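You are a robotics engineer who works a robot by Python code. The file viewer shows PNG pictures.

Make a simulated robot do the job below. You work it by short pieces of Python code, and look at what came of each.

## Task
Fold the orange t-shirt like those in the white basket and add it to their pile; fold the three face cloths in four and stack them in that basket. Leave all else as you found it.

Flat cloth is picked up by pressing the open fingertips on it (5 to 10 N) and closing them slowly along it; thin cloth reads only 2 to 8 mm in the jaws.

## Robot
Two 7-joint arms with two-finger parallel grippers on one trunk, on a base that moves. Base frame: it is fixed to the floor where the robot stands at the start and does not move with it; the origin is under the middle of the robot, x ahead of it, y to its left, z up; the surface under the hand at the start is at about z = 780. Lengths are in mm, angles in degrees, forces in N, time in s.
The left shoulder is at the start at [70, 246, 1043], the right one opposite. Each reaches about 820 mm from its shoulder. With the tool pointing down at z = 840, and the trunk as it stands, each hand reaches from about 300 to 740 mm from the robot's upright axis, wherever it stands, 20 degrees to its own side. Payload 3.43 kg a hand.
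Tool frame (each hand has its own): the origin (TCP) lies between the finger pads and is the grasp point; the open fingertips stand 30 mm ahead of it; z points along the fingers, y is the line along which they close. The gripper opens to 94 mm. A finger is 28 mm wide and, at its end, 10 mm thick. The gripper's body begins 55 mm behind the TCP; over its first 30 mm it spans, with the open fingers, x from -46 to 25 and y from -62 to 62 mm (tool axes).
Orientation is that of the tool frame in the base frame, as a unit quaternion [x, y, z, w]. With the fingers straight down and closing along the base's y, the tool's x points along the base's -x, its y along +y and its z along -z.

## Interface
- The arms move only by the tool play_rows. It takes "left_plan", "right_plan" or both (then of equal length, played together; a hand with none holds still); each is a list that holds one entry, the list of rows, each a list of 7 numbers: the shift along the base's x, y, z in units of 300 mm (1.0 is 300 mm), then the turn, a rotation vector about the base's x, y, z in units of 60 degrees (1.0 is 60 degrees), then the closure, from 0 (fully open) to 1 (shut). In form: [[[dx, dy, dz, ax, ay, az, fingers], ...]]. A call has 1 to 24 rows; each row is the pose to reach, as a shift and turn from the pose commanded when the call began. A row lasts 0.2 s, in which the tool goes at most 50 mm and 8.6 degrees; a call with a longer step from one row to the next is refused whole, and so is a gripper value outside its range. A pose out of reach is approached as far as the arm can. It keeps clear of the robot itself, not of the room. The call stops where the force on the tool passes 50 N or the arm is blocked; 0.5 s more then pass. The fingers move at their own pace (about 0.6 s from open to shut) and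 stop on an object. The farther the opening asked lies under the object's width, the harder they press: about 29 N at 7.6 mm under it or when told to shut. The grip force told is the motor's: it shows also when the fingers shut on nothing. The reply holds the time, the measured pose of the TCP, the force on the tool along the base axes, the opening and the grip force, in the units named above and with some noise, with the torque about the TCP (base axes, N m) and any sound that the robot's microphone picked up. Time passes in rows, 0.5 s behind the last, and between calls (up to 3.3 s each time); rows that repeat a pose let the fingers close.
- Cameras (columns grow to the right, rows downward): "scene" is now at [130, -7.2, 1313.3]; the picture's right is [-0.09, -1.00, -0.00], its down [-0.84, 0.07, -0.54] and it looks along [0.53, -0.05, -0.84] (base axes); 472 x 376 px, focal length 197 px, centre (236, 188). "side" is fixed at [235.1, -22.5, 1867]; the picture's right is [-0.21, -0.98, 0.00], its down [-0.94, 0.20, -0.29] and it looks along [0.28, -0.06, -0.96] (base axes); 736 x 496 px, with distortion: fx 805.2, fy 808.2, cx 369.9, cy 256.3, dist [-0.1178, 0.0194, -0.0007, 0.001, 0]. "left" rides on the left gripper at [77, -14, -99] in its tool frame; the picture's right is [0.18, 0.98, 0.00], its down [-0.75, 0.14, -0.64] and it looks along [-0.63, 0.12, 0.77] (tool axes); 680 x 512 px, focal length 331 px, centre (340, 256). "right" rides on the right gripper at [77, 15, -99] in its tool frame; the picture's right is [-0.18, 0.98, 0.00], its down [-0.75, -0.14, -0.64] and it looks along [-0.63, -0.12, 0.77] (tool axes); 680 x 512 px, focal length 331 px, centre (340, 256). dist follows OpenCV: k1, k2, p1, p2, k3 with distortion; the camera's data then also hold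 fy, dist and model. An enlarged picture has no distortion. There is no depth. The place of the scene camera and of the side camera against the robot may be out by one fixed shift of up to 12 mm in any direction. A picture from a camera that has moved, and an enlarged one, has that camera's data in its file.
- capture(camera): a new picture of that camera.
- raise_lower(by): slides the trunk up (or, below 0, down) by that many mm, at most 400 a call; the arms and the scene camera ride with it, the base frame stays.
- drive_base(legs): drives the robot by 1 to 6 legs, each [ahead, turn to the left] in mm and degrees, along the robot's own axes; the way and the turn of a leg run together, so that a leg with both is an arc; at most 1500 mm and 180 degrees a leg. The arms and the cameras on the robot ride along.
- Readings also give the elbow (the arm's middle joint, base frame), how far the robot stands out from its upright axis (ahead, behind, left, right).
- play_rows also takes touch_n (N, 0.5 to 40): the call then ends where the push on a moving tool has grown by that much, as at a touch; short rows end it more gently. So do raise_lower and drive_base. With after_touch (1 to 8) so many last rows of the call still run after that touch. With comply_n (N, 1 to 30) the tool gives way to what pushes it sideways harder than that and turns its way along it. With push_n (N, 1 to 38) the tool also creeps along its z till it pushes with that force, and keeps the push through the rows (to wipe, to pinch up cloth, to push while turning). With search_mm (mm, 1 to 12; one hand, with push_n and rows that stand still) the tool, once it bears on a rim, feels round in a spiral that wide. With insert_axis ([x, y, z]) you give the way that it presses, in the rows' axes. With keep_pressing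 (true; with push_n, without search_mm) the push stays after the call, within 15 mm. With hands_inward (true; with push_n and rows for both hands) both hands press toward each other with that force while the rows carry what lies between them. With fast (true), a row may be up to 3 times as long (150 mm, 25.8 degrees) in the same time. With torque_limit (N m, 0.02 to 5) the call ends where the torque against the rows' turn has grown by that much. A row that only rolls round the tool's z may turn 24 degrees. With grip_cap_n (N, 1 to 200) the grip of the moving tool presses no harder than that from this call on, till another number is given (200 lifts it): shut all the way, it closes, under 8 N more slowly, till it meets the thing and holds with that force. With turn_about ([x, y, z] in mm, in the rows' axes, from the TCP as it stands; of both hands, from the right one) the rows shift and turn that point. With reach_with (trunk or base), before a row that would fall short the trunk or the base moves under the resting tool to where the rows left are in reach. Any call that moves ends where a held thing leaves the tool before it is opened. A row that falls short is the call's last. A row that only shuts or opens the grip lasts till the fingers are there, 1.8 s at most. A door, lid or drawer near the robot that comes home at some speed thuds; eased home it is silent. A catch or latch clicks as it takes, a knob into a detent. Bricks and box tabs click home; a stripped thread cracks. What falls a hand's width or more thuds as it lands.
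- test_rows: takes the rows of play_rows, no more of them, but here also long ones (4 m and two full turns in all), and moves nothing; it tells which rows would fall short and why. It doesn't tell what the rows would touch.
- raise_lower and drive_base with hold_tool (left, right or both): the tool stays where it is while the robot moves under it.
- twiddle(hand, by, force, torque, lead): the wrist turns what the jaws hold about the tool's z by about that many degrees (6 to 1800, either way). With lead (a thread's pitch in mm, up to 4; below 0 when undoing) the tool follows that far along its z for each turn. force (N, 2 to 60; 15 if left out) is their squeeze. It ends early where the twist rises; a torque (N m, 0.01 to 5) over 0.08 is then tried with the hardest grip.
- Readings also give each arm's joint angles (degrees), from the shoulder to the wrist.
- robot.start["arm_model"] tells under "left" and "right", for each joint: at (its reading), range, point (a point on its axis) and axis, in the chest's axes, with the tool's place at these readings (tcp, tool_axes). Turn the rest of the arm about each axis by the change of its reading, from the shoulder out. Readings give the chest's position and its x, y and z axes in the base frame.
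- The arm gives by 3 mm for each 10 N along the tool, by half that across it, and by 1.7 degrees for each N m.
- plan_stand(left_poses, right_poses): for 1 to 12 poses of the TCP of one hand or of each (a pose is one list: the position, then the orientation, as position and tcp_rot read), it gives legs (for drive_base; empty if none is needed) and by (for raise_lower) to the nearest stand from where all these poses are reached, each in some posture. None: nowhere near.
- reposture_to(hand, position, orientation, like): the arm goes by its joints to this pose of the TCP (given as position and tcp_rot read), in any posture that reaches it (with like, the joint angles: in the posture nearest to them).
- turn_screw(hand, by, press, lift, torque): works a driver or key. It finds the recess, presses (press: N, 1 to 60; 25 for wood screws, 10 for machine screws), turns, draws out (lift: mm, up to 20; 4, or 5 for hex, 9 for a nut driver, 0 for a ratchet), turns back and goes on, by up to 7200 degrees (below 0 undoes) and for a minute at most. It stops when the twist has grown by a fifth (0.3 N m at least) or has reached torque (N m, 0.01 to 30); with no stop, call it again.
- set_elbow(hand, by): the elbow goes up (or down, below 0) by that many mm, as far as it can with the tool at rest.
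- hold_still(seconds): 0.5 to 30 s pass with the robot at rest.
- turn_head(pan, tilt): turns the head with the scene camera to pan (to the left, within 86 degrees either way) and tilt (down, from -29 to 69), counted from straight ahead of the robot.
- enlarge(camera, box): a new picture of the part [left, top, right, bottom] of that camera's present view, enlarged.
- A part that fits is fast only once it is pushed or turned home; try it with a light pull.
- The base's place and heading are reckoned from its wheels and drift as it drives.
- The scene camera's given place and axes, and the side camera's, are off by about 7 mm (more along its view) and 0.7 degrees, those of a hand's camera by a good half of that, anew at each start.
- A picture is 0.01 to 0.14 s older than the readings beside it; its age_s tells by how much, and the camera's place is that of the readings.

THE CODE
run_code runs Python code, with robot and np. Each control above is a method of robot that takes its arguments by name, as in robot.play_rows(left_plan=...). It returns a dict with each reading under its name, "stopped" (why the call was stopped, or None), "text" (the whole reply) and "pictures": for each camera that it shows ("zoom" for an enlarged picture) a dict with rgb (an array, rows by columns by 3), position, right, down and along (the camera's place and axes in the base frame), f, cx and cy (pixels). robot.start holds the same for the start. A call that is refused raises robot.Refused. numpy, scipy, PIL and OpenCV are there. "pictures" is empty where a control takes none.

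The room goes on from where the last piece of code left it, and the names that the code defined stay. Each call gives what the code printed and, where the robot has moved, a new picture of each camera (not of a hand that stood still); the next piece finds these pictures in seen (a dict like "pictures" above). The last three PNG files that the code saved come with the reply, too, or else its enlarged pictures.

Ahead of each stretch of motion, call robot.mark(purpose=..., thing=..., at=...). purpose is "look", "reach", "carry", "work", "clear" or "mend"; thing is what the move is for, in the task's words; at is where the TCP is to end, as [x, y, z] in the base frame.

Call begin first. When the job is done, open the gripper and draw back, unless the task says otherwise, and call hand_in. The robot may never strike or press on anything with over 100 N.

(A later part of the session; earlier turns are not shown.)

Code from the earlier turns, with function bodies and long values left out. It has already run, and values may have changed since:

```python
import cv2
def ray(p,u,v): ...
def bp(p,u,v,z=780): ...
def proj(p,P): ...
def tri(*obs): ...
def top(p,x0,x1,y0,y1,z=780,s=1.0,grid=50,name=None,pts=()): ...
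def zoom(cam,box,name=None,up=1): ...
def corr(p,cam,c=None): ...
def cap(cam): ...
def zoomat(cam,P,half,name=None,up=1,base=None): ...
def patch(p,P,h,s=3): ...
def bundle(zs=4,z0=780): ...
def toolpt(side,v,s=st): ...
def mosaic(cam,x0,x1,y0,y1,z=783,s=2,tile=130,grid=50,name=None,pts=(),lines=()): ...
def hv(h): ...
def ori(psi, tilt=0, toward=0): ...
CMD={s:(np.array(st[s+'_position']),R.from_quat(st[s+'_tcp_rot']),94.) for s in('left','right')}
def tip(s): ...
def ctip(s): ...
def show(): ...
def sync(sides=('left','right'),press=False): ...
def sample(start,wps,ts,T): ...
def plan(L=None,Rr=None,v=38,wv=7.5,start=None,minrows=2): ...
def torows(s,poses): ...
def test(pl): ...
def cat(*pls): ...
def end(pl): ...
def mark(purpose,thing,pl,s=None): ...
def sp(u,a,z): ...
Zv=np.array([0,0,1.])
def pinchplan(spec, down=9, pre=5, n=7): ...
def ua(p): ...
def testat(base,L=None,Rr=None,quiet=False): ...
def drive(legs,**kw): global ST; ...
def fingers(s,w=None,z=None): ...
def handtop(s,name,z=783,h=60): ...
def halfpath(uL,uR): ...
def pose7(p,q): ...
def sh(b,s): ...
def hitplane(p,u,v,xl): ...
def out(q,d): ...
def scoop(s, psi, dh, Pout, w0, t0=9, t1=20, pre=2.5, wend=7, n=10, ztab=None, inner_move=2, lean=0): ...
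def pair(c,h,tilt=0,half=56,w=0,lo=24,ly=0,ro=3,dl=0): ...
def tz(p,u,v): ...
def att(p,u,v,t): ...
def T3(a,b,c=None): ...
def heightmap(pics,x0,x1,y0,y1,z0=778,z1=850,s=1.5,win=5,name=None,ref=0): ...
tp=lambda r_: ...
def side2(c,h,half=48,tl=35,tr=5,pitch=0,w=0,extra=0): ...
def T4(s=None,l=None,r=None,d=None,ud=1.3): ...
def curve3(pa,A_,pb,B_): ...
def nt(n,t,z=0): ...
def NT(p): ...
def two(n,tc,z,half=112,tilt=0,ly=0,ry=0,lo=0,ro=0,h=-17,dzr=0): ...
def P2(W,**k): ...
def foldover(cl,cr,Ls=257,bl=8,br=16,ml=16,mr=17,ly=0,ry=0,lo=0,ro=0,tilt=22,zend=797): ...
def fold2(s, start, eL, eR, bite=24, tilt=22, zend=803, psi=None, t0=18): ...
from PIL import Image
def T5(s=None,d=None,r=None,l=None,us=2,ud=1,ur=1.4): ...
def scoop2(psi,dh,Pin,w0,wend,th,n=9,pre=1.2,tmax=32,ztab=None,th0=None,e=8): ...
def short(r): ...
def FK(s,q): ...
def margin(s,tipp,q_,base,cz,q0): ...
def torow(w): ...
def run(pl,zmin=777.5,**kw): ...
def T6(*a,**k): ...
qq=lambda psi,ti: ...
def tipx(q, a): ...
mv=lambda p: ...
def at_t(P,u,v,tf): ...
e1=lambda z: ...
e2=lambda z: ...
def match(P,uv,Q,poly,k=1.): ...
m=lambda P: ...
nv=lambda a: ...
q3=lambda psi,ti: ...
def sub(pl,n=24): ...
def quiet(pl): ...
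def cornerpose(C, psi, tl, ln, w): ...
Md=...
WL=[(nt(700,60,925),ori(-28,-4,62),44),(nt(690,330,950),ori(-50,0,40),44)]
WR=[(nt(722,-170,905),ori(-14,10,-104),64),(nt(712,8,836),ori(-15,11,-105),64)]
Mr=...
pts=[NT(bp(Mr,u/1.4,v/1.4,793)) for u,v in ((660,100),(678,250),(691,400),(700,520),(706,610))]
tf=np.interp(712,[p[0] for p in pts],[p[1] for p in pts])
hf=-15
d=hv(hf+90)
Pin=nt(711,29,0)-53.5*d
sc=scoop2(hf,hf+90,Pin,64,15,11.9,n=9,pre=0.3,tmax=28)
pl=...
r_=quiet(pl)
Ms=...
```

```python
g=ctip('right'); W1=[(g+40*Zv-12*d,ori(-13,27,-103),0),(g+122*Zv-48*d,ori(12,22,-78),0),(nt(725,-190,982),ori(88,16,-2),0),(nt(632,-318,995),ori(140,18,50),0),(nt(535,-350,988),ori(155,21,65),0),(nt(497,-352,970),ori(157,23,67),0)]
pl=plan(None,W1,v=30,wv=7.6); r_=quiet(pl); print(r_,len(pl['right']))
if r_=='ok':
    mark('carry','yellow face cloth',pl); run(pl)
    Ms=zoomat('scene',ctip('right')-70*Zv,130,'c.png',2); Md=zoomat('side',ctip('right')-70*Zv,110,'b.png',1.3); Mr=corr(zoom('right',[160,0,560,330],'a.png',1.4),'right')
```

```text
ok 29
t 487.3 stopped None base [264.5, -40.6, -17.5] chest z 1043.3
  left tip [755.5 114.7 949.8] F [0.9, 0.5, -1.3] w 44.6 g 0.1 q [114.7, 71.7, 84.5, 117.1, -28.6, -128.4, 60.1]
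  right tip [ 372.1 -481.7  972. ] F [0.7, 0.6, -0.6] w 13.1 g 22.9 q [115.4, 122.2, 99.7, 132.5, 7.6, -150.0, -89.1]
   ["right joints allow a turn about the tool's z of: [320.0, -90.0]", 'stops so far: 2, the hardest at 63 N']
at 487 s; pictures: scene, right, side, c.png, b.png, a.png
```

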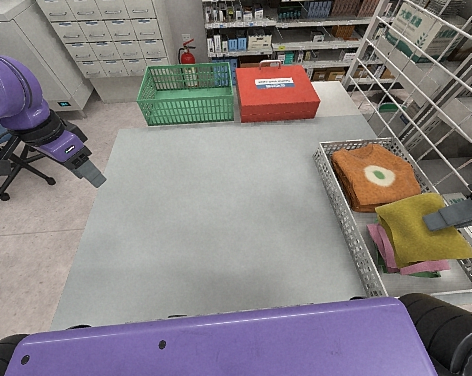

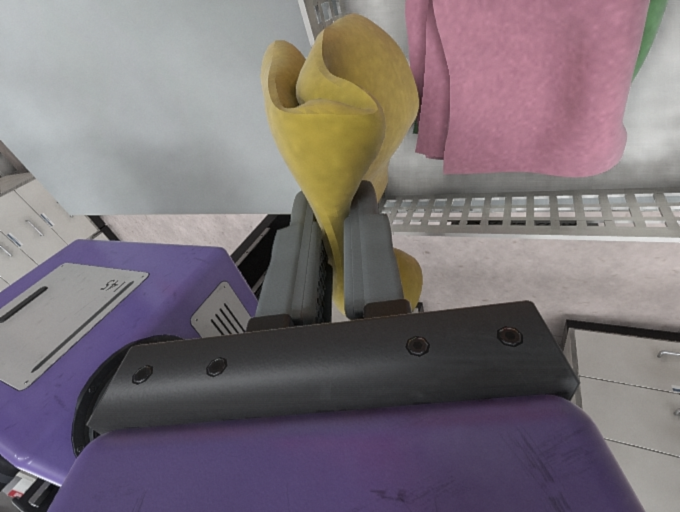

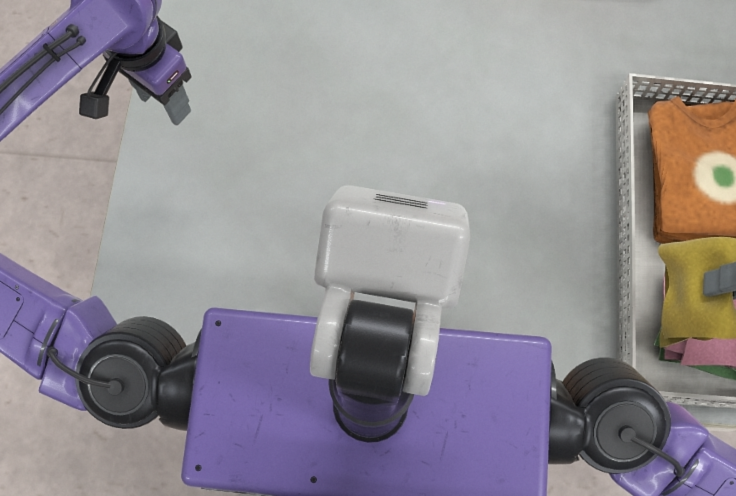

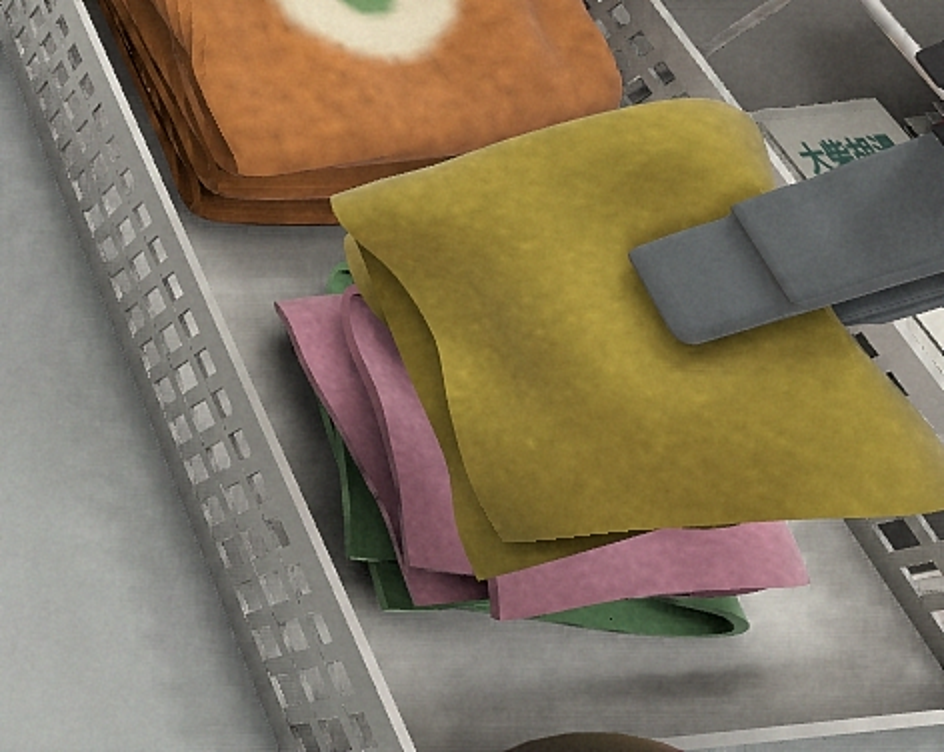

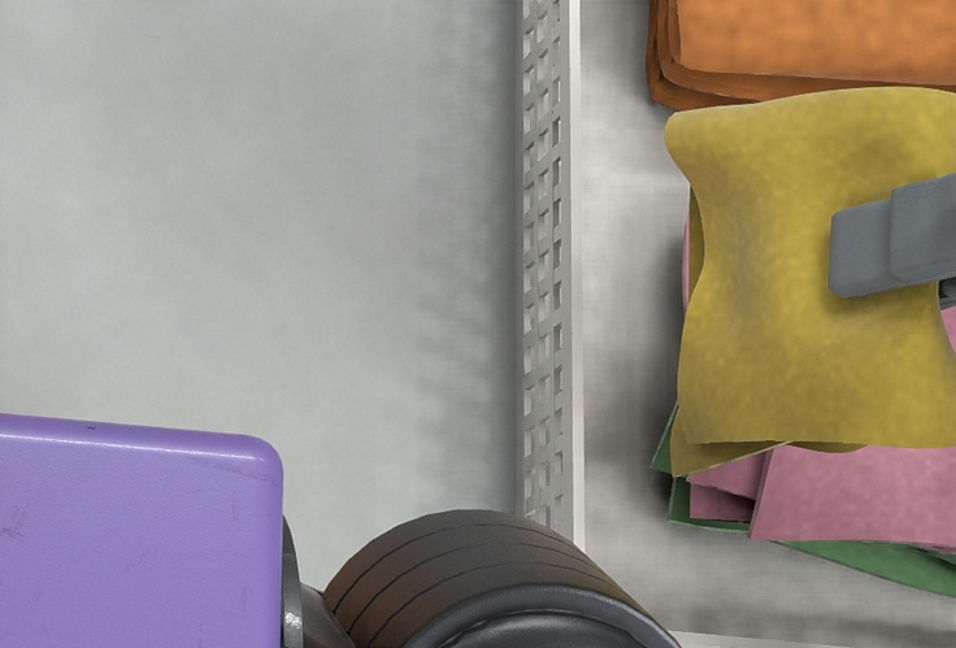

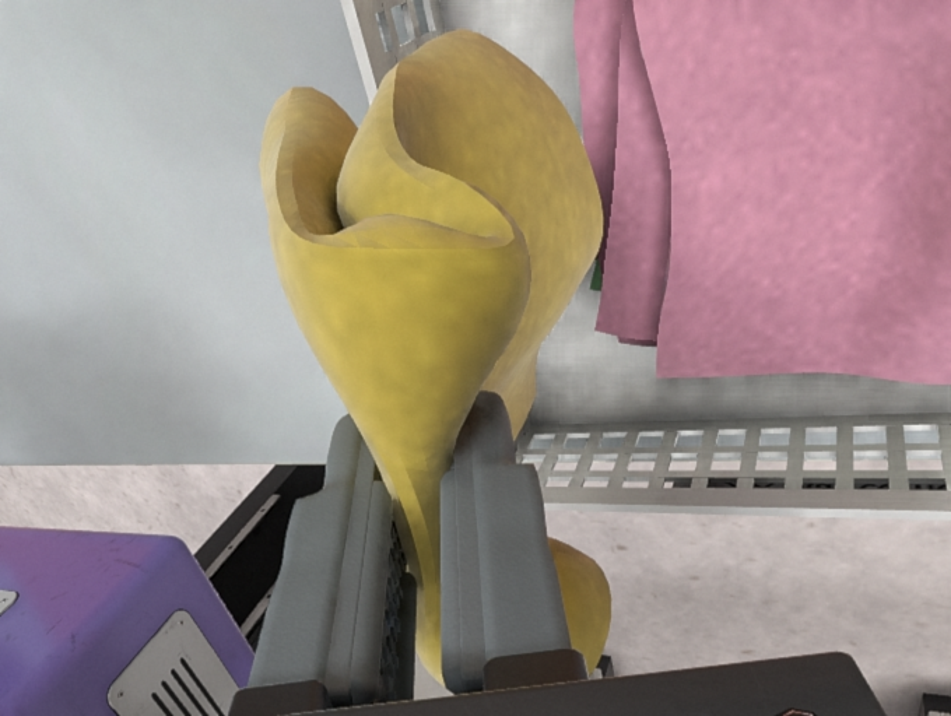

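```python
print('near 3rd',T6(s=(478,580),d=(672,476),ud=1.3),'near top',T6(s=(505,543),d=(688,443),ud=1.3))
print('far top',T6(s=(331,200),d=(672,118),r=(298,88),ud=1.3),'far low',T6(s=(347,238),r=(465,30)))
for z in (850,860,870): print(np.round(NT(bp(Mr,603/1.4,215/1.4,z))))
```

```text
near 3rd (array([ 437.5, -308.8,  894.3]), [1.7, 1.7]) near top (array([ 445. , -307.3,  914.4]), [1.8, 1.8])
far top (array([ 564.3, -309.6,  910.2]), [2.2, 3.7, 2.0]) far low (array([ 562.6, -341.3,  873. ]), [0.6, 0.6])
[ 504. -364.  850.]
[ 507. -367.  860.]
[ 510. -370.  870.]
at 487 s; pictures: none, as the robot has not moved
```

```python
W=[(nt(494,-347,942),ori(157,23,67),0),(nt(493,-351,922),ori(157,24,67),0),(nt(492,-375,911),ori(157,24,67),0),(nt(491,-403,893),ori(157,23,67),0),(nt(490,-429,865),ori(157,20,67),0),(nt(490,-447,840),ori(157,17,67),0)]
pl=plan(None,W,v=17); r_=quiet(pl); print(len(pl['right']),r_)
if r_=='ok':
    mark('carry','yellow face cloth',pl); run(pl)
    Ms=zoomat('scene',nt(490,-417,820),120,'c.png',2); Md=zoomat('side',nt(490,-417,820),100,'b.png',1.3)
```

```text
13 ok
t 490.5 stopped None base [264.5, -40.6, -17.5] chest z 1043.5
  left tip [755.5 114.9 949.8] F [1.1, 0.3, -0.3] w 44.6 g 0.0 q [114.7, 71.7, 84.5, 117.1, -28.7, -128.3, 60.1]
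  right tip [ 337.2 -570.5  842.4] F [0.5, 2.0, 2.1] w 13.1 g 22.8 q [116.8, 133.7, 78.8, 125.5, -29.5, -138.5, -124.8]
   ["right joints allow a turn about the tool's z of: [360.0, -70.0]", 'stops so far: 2, the hardest at 63 N']
at 490 s; pictures: scene, right, side, c.png, b.png
```

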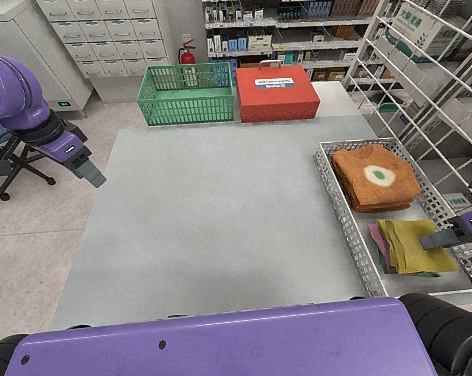

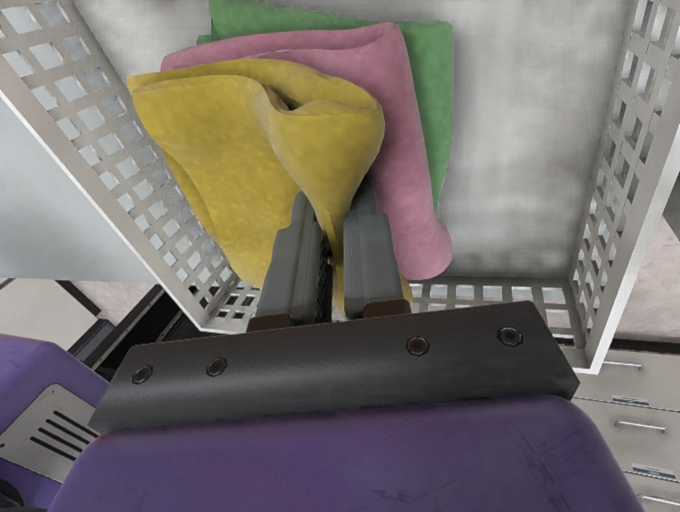

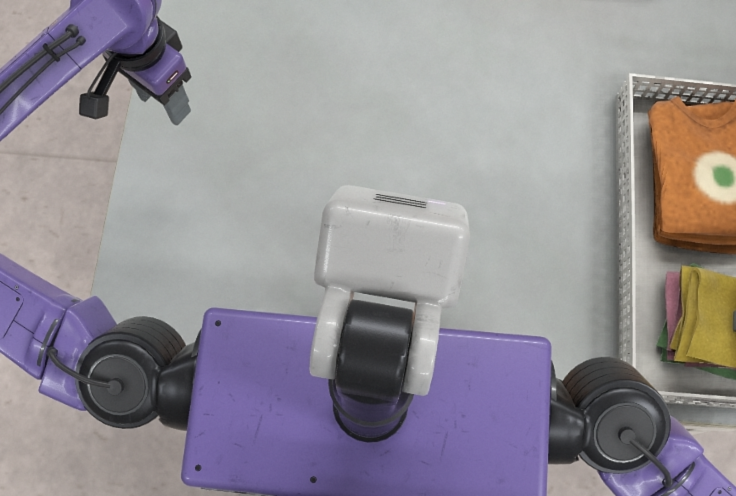

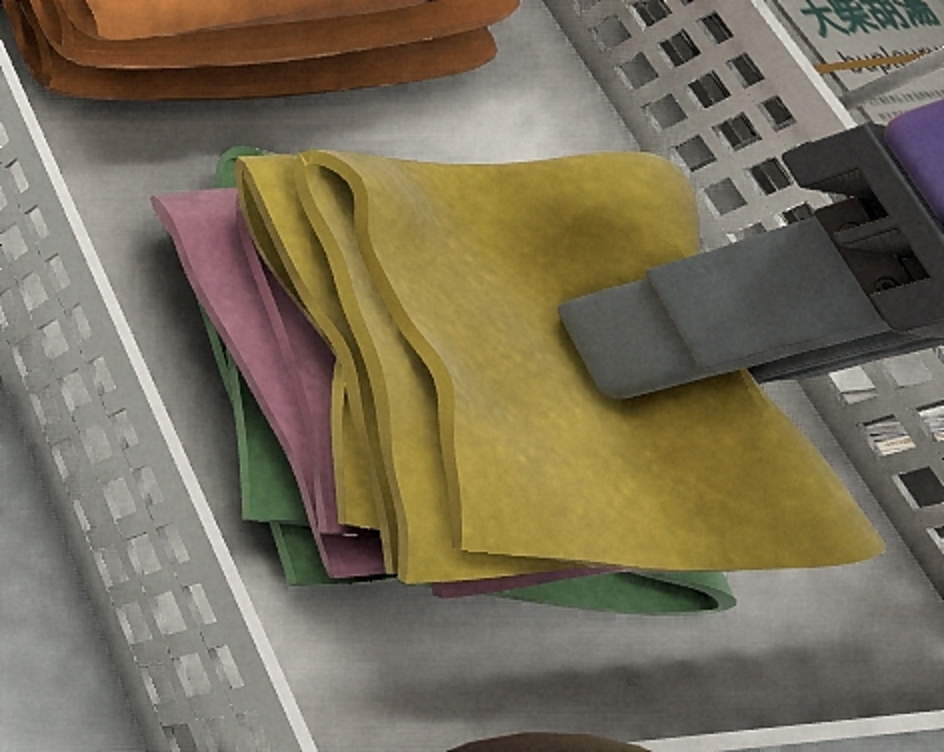

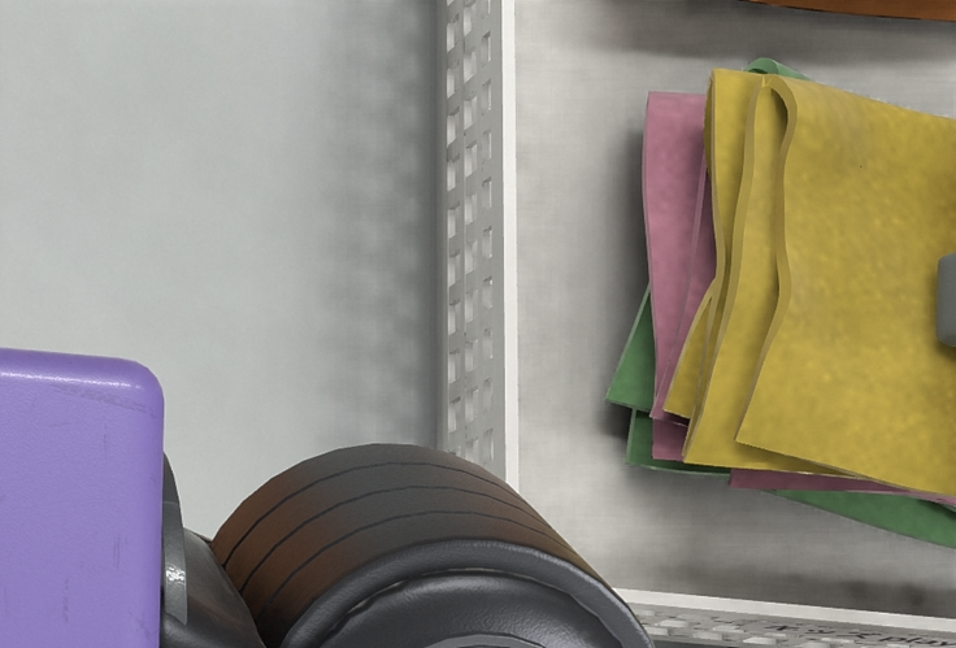

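```python
W2=[(nt(490,-450,840),ori(157,15,67),17),(nt(489,-461,845),ori(157,9,67),29),(nt(488,-475,854),ori(157,3,67),39),(nt(489,-473,884),ori(157,4,67),39),(nt(497,-448,930),ori(158,10,68),36)]
pl=plan(None,W2,v=14); r_=quiet(pl); print(len(pl['right']),r_)
if r_=='ok':
    mark('clear','yellow face cloth',pl); run(pl)
    Ms=zoomat('scene',nt(490,-417,820),120,'c.png',2); Md=zoomat('side',nt(490,-417,820),100,'b.png',1.3); Mr=corr(zoom('right',[160,0,480,260],'a.png',1.4),'right')
```

```text
11 ok
t 493.2 stopped None base [264.5, -40.6, -17.5] chest z 1043.5
  left tip [755.6 114.8 949.9] F [1.3, 0.3, -0.4] w 44.6 g 0.1 q [114.7, 71.7, 84.5, 117.1, -28.7, -128.3, 60.1]
  right tip [ 344.  -573.8  931.9] F [-0.3, -0.1, -0.7] w 35.5 g 0.0 q [101.5, 125.7, 102.8, 126.0, -14.8, -144.4, -113.6]
   ["right joints allow a turn about the tool's z of: [330.0, -70.0]", 'stops so far: 2, the hardest at 63 N']
at 493 s; pictures: scene, right, side, c.png, b.png, a.png
```

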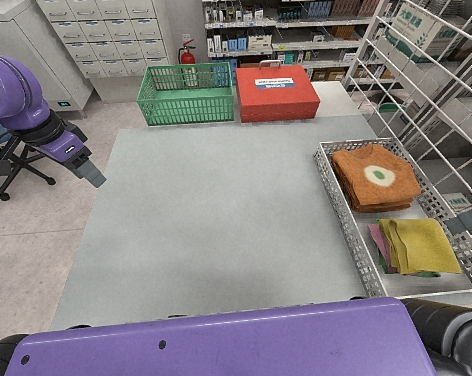

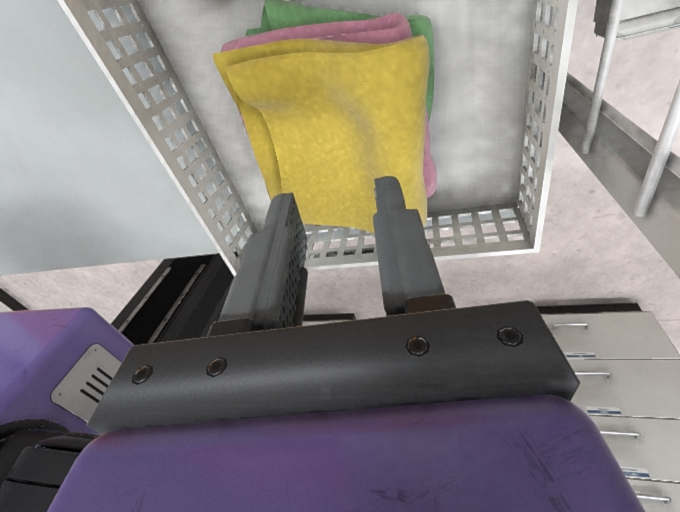

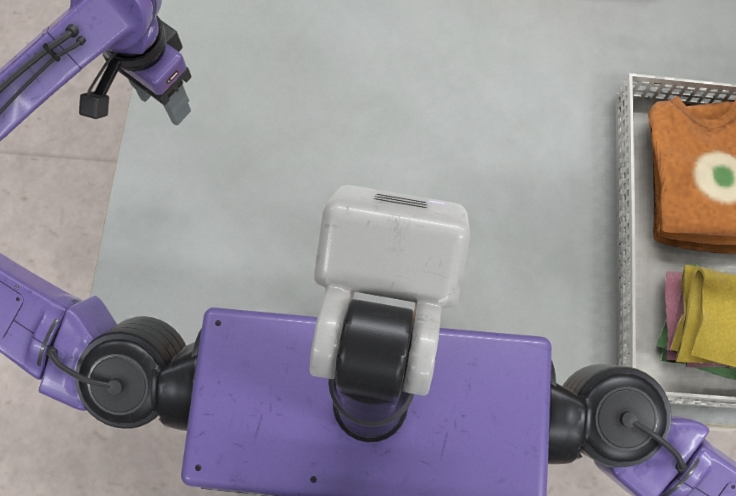

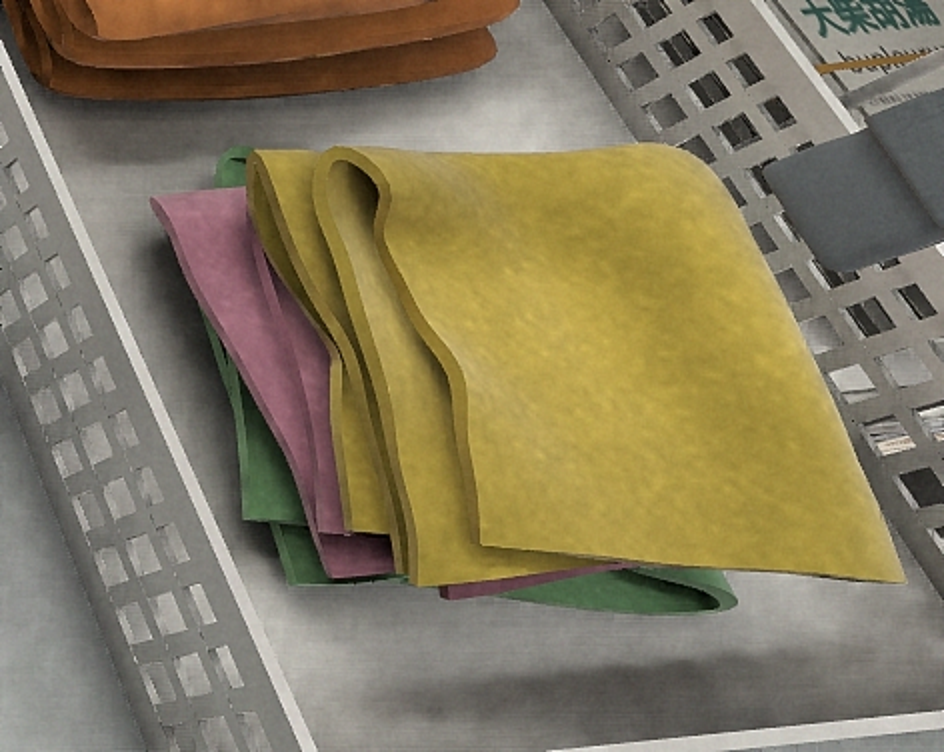

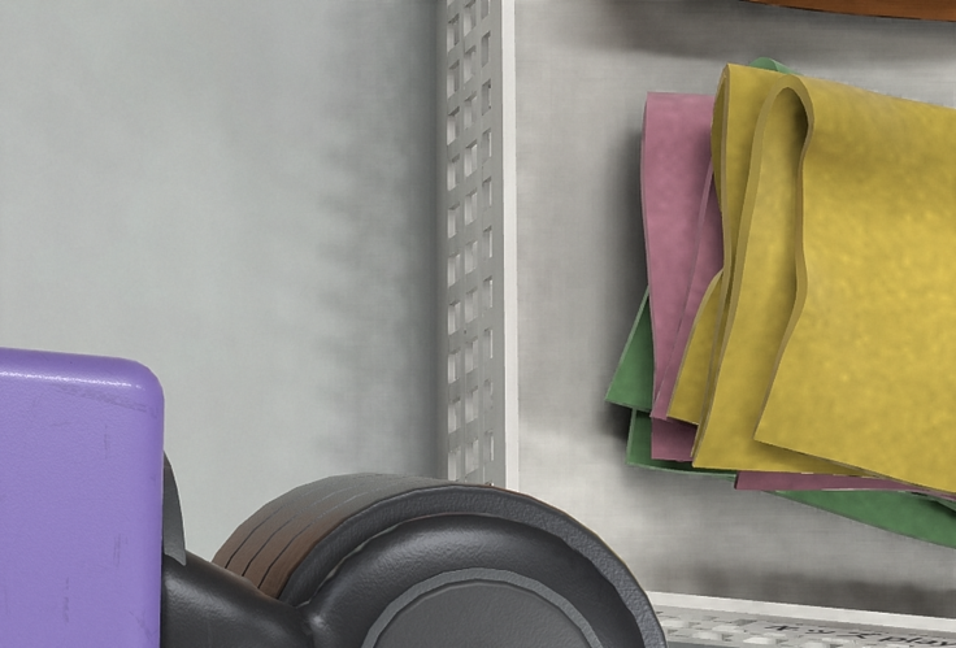

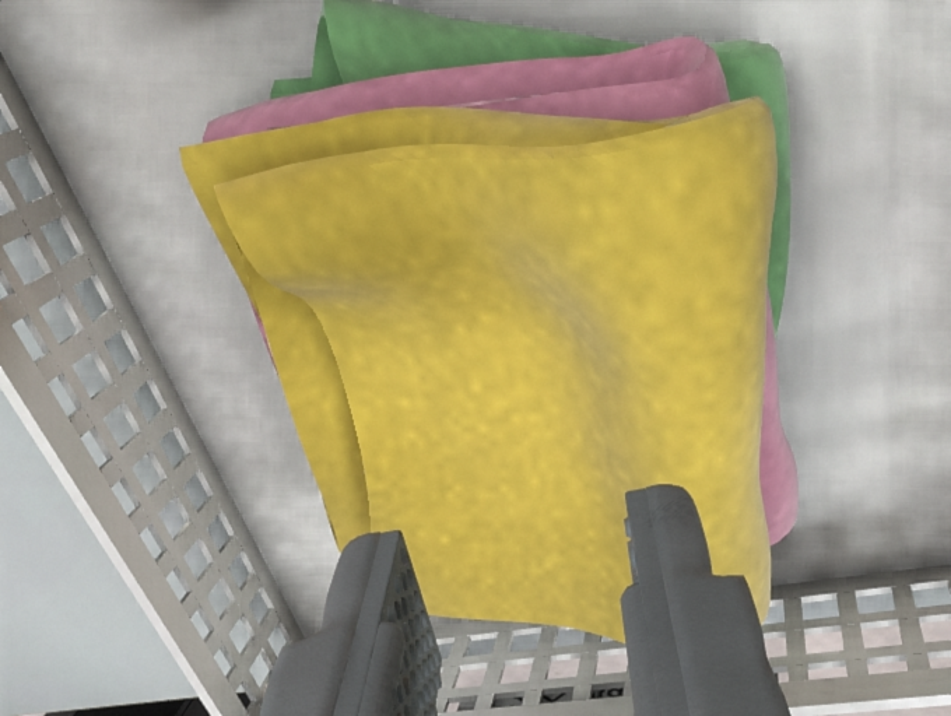

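```python
print('loop top',T6(s=(375,170),d=(810,100),ud=1.3),T6(s=(338,148),d=(790,76),r=(216,186),ud=1.3),'far low',T6(s=(255,150),d=(728,65),r=(181,148),ud=1.3))
print('near top',T6(s=(482,545),d=(757,440),ud=1.3),'3rd',T6(s=(415,586),d=(695,466),ud=1.3),'1st',T6(s=(348,531),d=(669,416),ud=1.3))
print('mid bump',T6(s=(463,378),d=(806,290),ud=1.3))
print('fold far',T6(s=(675,150),r=(760,100)),'fold near',T6(s=(903,582),r=(768,650)))
```

```text
loop top (array([ 545.8, -380.2,  868.1]), [2.4, 2.4]) (array([ 557.4, -382.1,  854.9]), [1.9, 3.4, 1.7]) far low (array([ 564.9, -368.8,  838.3]), [1.6, 3.3, 1.9])
near top (array([ 439.9, -366.5,  850.4]), [2.0, 2.0]) 3rd (array([ 432.6, -351.8,  837.7]), [2.1, 2.1]) 1st (array([ 449.8, -347.8,  827.8]), [2.1, 2.1])
mid bump (array([ 484.8, -379.1,  860.4]), [3.6, 3.6])
fold far (array([ 544.5, -494. ,  852.1]), [1.2, 1.2]) fold near (array([ 415.2, -480.9,  849.2]), [3.1, 3.1])
at 493 s; pictures: none, as the robot has not moved
```

```python
Wp=[(nt(520,-434,890),ori(158,4,68),76),(nt(529,-431,866),ori(158,1,68),78),(nt(535,-431,833),ori(158,0,68),78)]
pp=plan(None,Wp,v=20)
pu=plan(None,[(nt(535,-429,885),ori(158,3,68),80),(nt(545,-370,965),ori(152,10,62),90),(nt(585,-230,1000),ori(130,8,40),94)],v=34,start=end(pp))
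r_=quiet(cat(pp,pu)); print(r_,len(pp['right']),len(pu['right']))
if r_=='ok':
    mark('work','stack of face cloths',pp); run(pp)
    N=len(pu['right']); pu['left']=[(CMD['left'][0],CMD['left'][1],float(min(94,44+13*(i+1)))) for i in range(N)]
    mark('clear','stack of face cloths',pu,'right'); run(pu)
    Ms=zoomat('scene',nt(490,-417,820),120,'c.png',2); Md=zoomat('side',nt(600,-400,820),230,'b.png',1.3)
```

```text
ok 8 11
t 495.3 stopped None base [264.5, -40.6, -17.5] chest z 1043.5
  left tip [755.5 115.  949.9] F [1.1, 0.3, -0.1] w 44.6 g 0.1 q [114.7, 71.7, 84.5, 117.1, -28.7, -128.3, 60.1]
  right tip [ 384.9 -568.3  835.6] F [-0.3, 0.2, 3.4] w 76.6 g 1.0 q [112.2, 122.6, 76.7, 133.5, -48.3, -129.1, -117.6]
   ["right joints allow a turn about the tool's z of: [330.0, -80.0]", 'stops so far: 2, the hardest at 63 N']
t 498.0 stopped None base [264.5, -40.6, -17.5] chest z 1043.5
  left tip [755.7 114.9 949.5] F [1.3, 0.3, -0.2] w 93.8 g 0.0 q [114.6, 71.7, 84.5, 117.1, -28.8, -128.3, 60.0]
  right tip [ 491.4 -390.3 1001.9] F [-0.1, 0.3, -0.2] w 93.6 g 0.1 q [94.9, 82.8, 122.4, 134.3, -8.9, -137.6, -37.3]
   ["left joints allow a turn about the tool's z of: [260.0, -120.0]", "right joints allow a turn about the tool's z of: [210.0, -140.0]", 'stops so far: 2, the hardest at 63 N']
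at 498 s; pictures: scene, right, left, side, c.png, b.png
```

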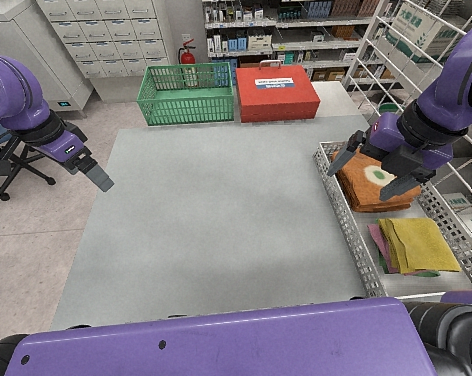

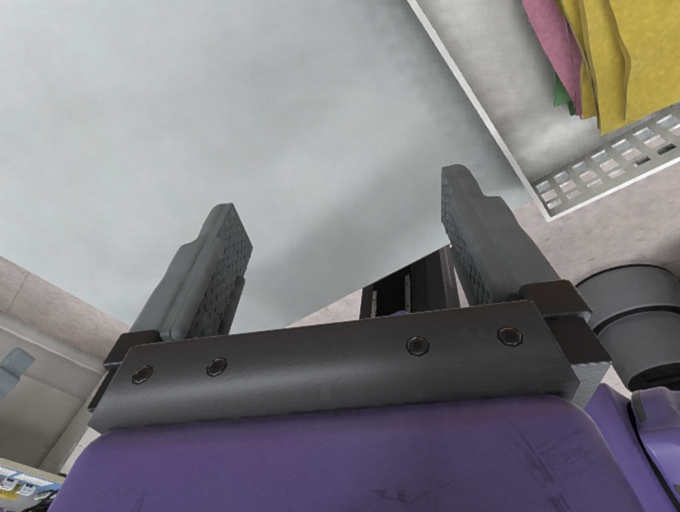

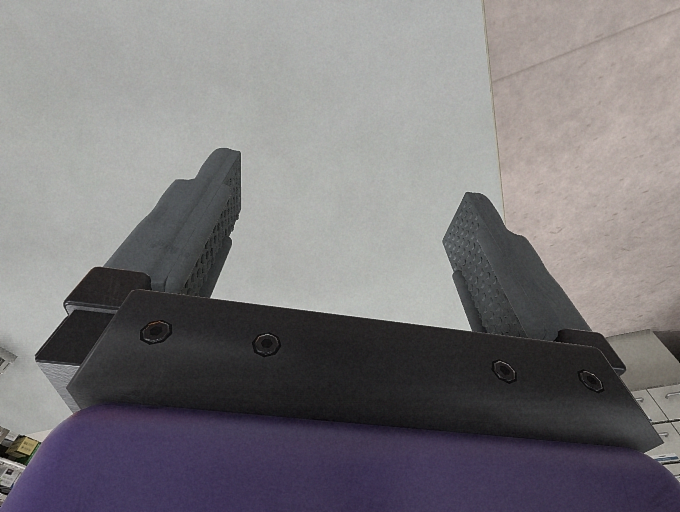

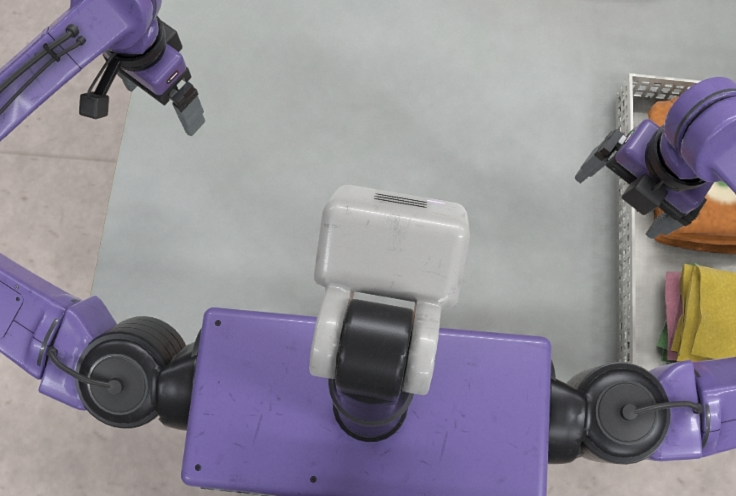

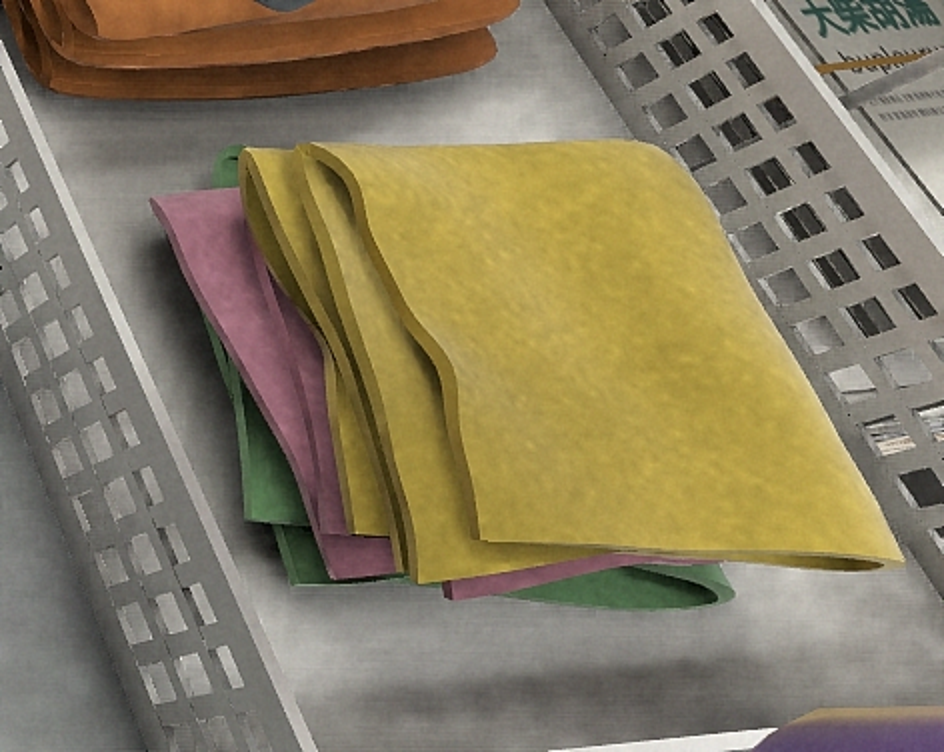

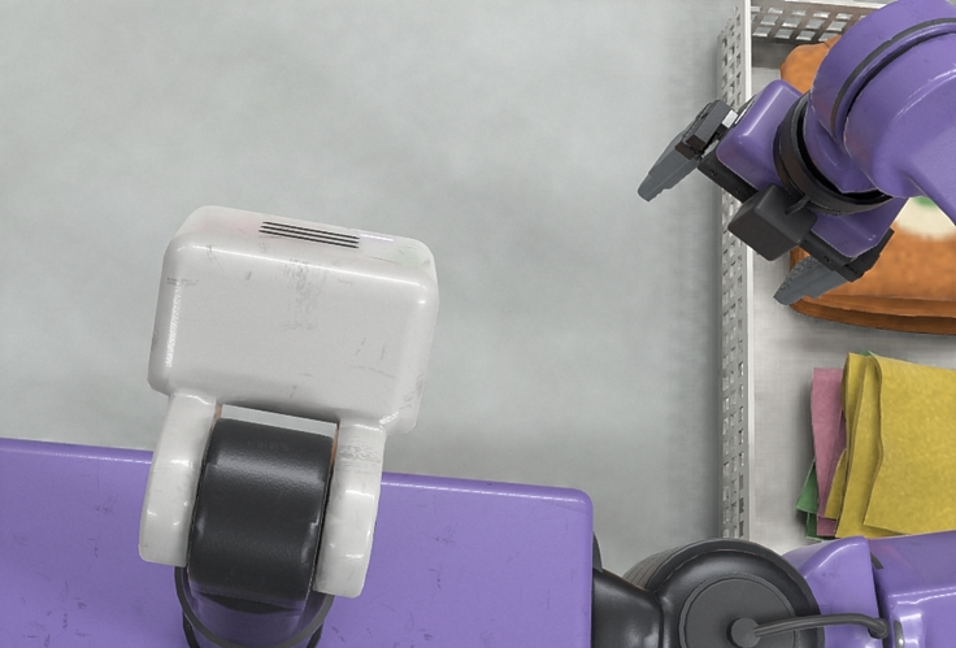

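```python
s0=robot.start['pictures']
Image.fromarray(np.vstack([s0['side']['rgb'],cap('side')['rgb']])).save('a.png')
now=cap('scene'); st=s0['scene']; im=cv2.resize(st['rgb'],None,fx=2,fy=2,interpolation=cv2.INTER_CUBIC)
for u,v in ((148,126),(233,121),(241,122),(315,118)):
    P=bp(now,u,v,781); uv=proj(st,P); cv2.drawMarker(im,(int(uv[0]*2),int(uv[1]*2)),(0,0,255),cv2.MARKER_CROSS,12,1)
Image.fromarray(im).save('b.png')
zoomat('scene',nt(620,-420,820),230,'c.png',2)
```

```text
at 498 s; pictures: a.png, b.png, c.png
```

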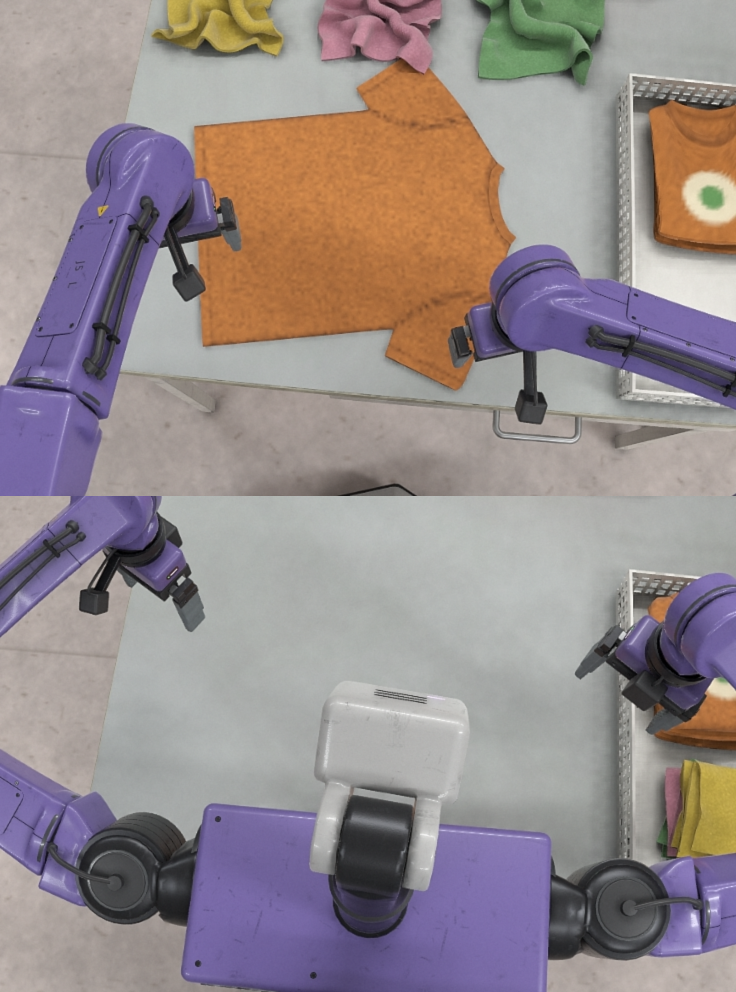

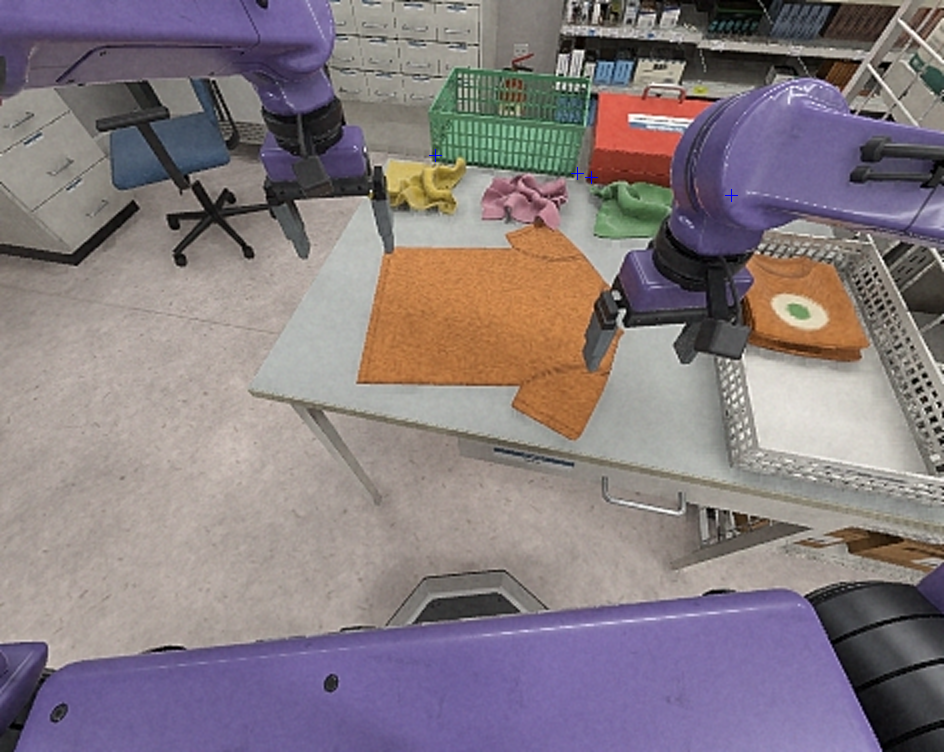

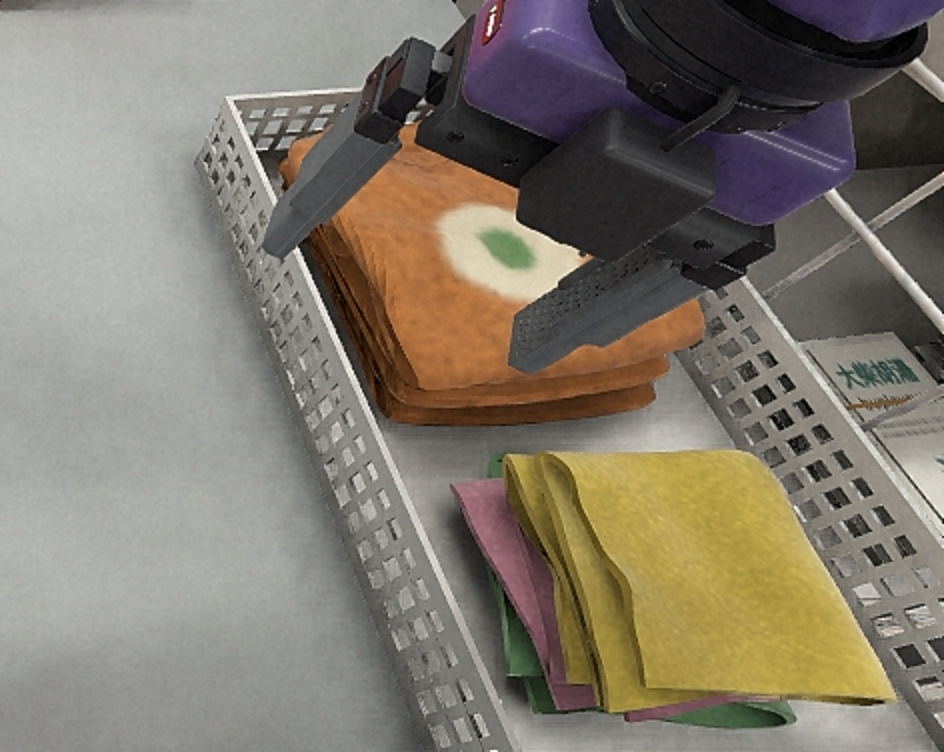

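Request:
hand_in()

```text
Handed in.
```

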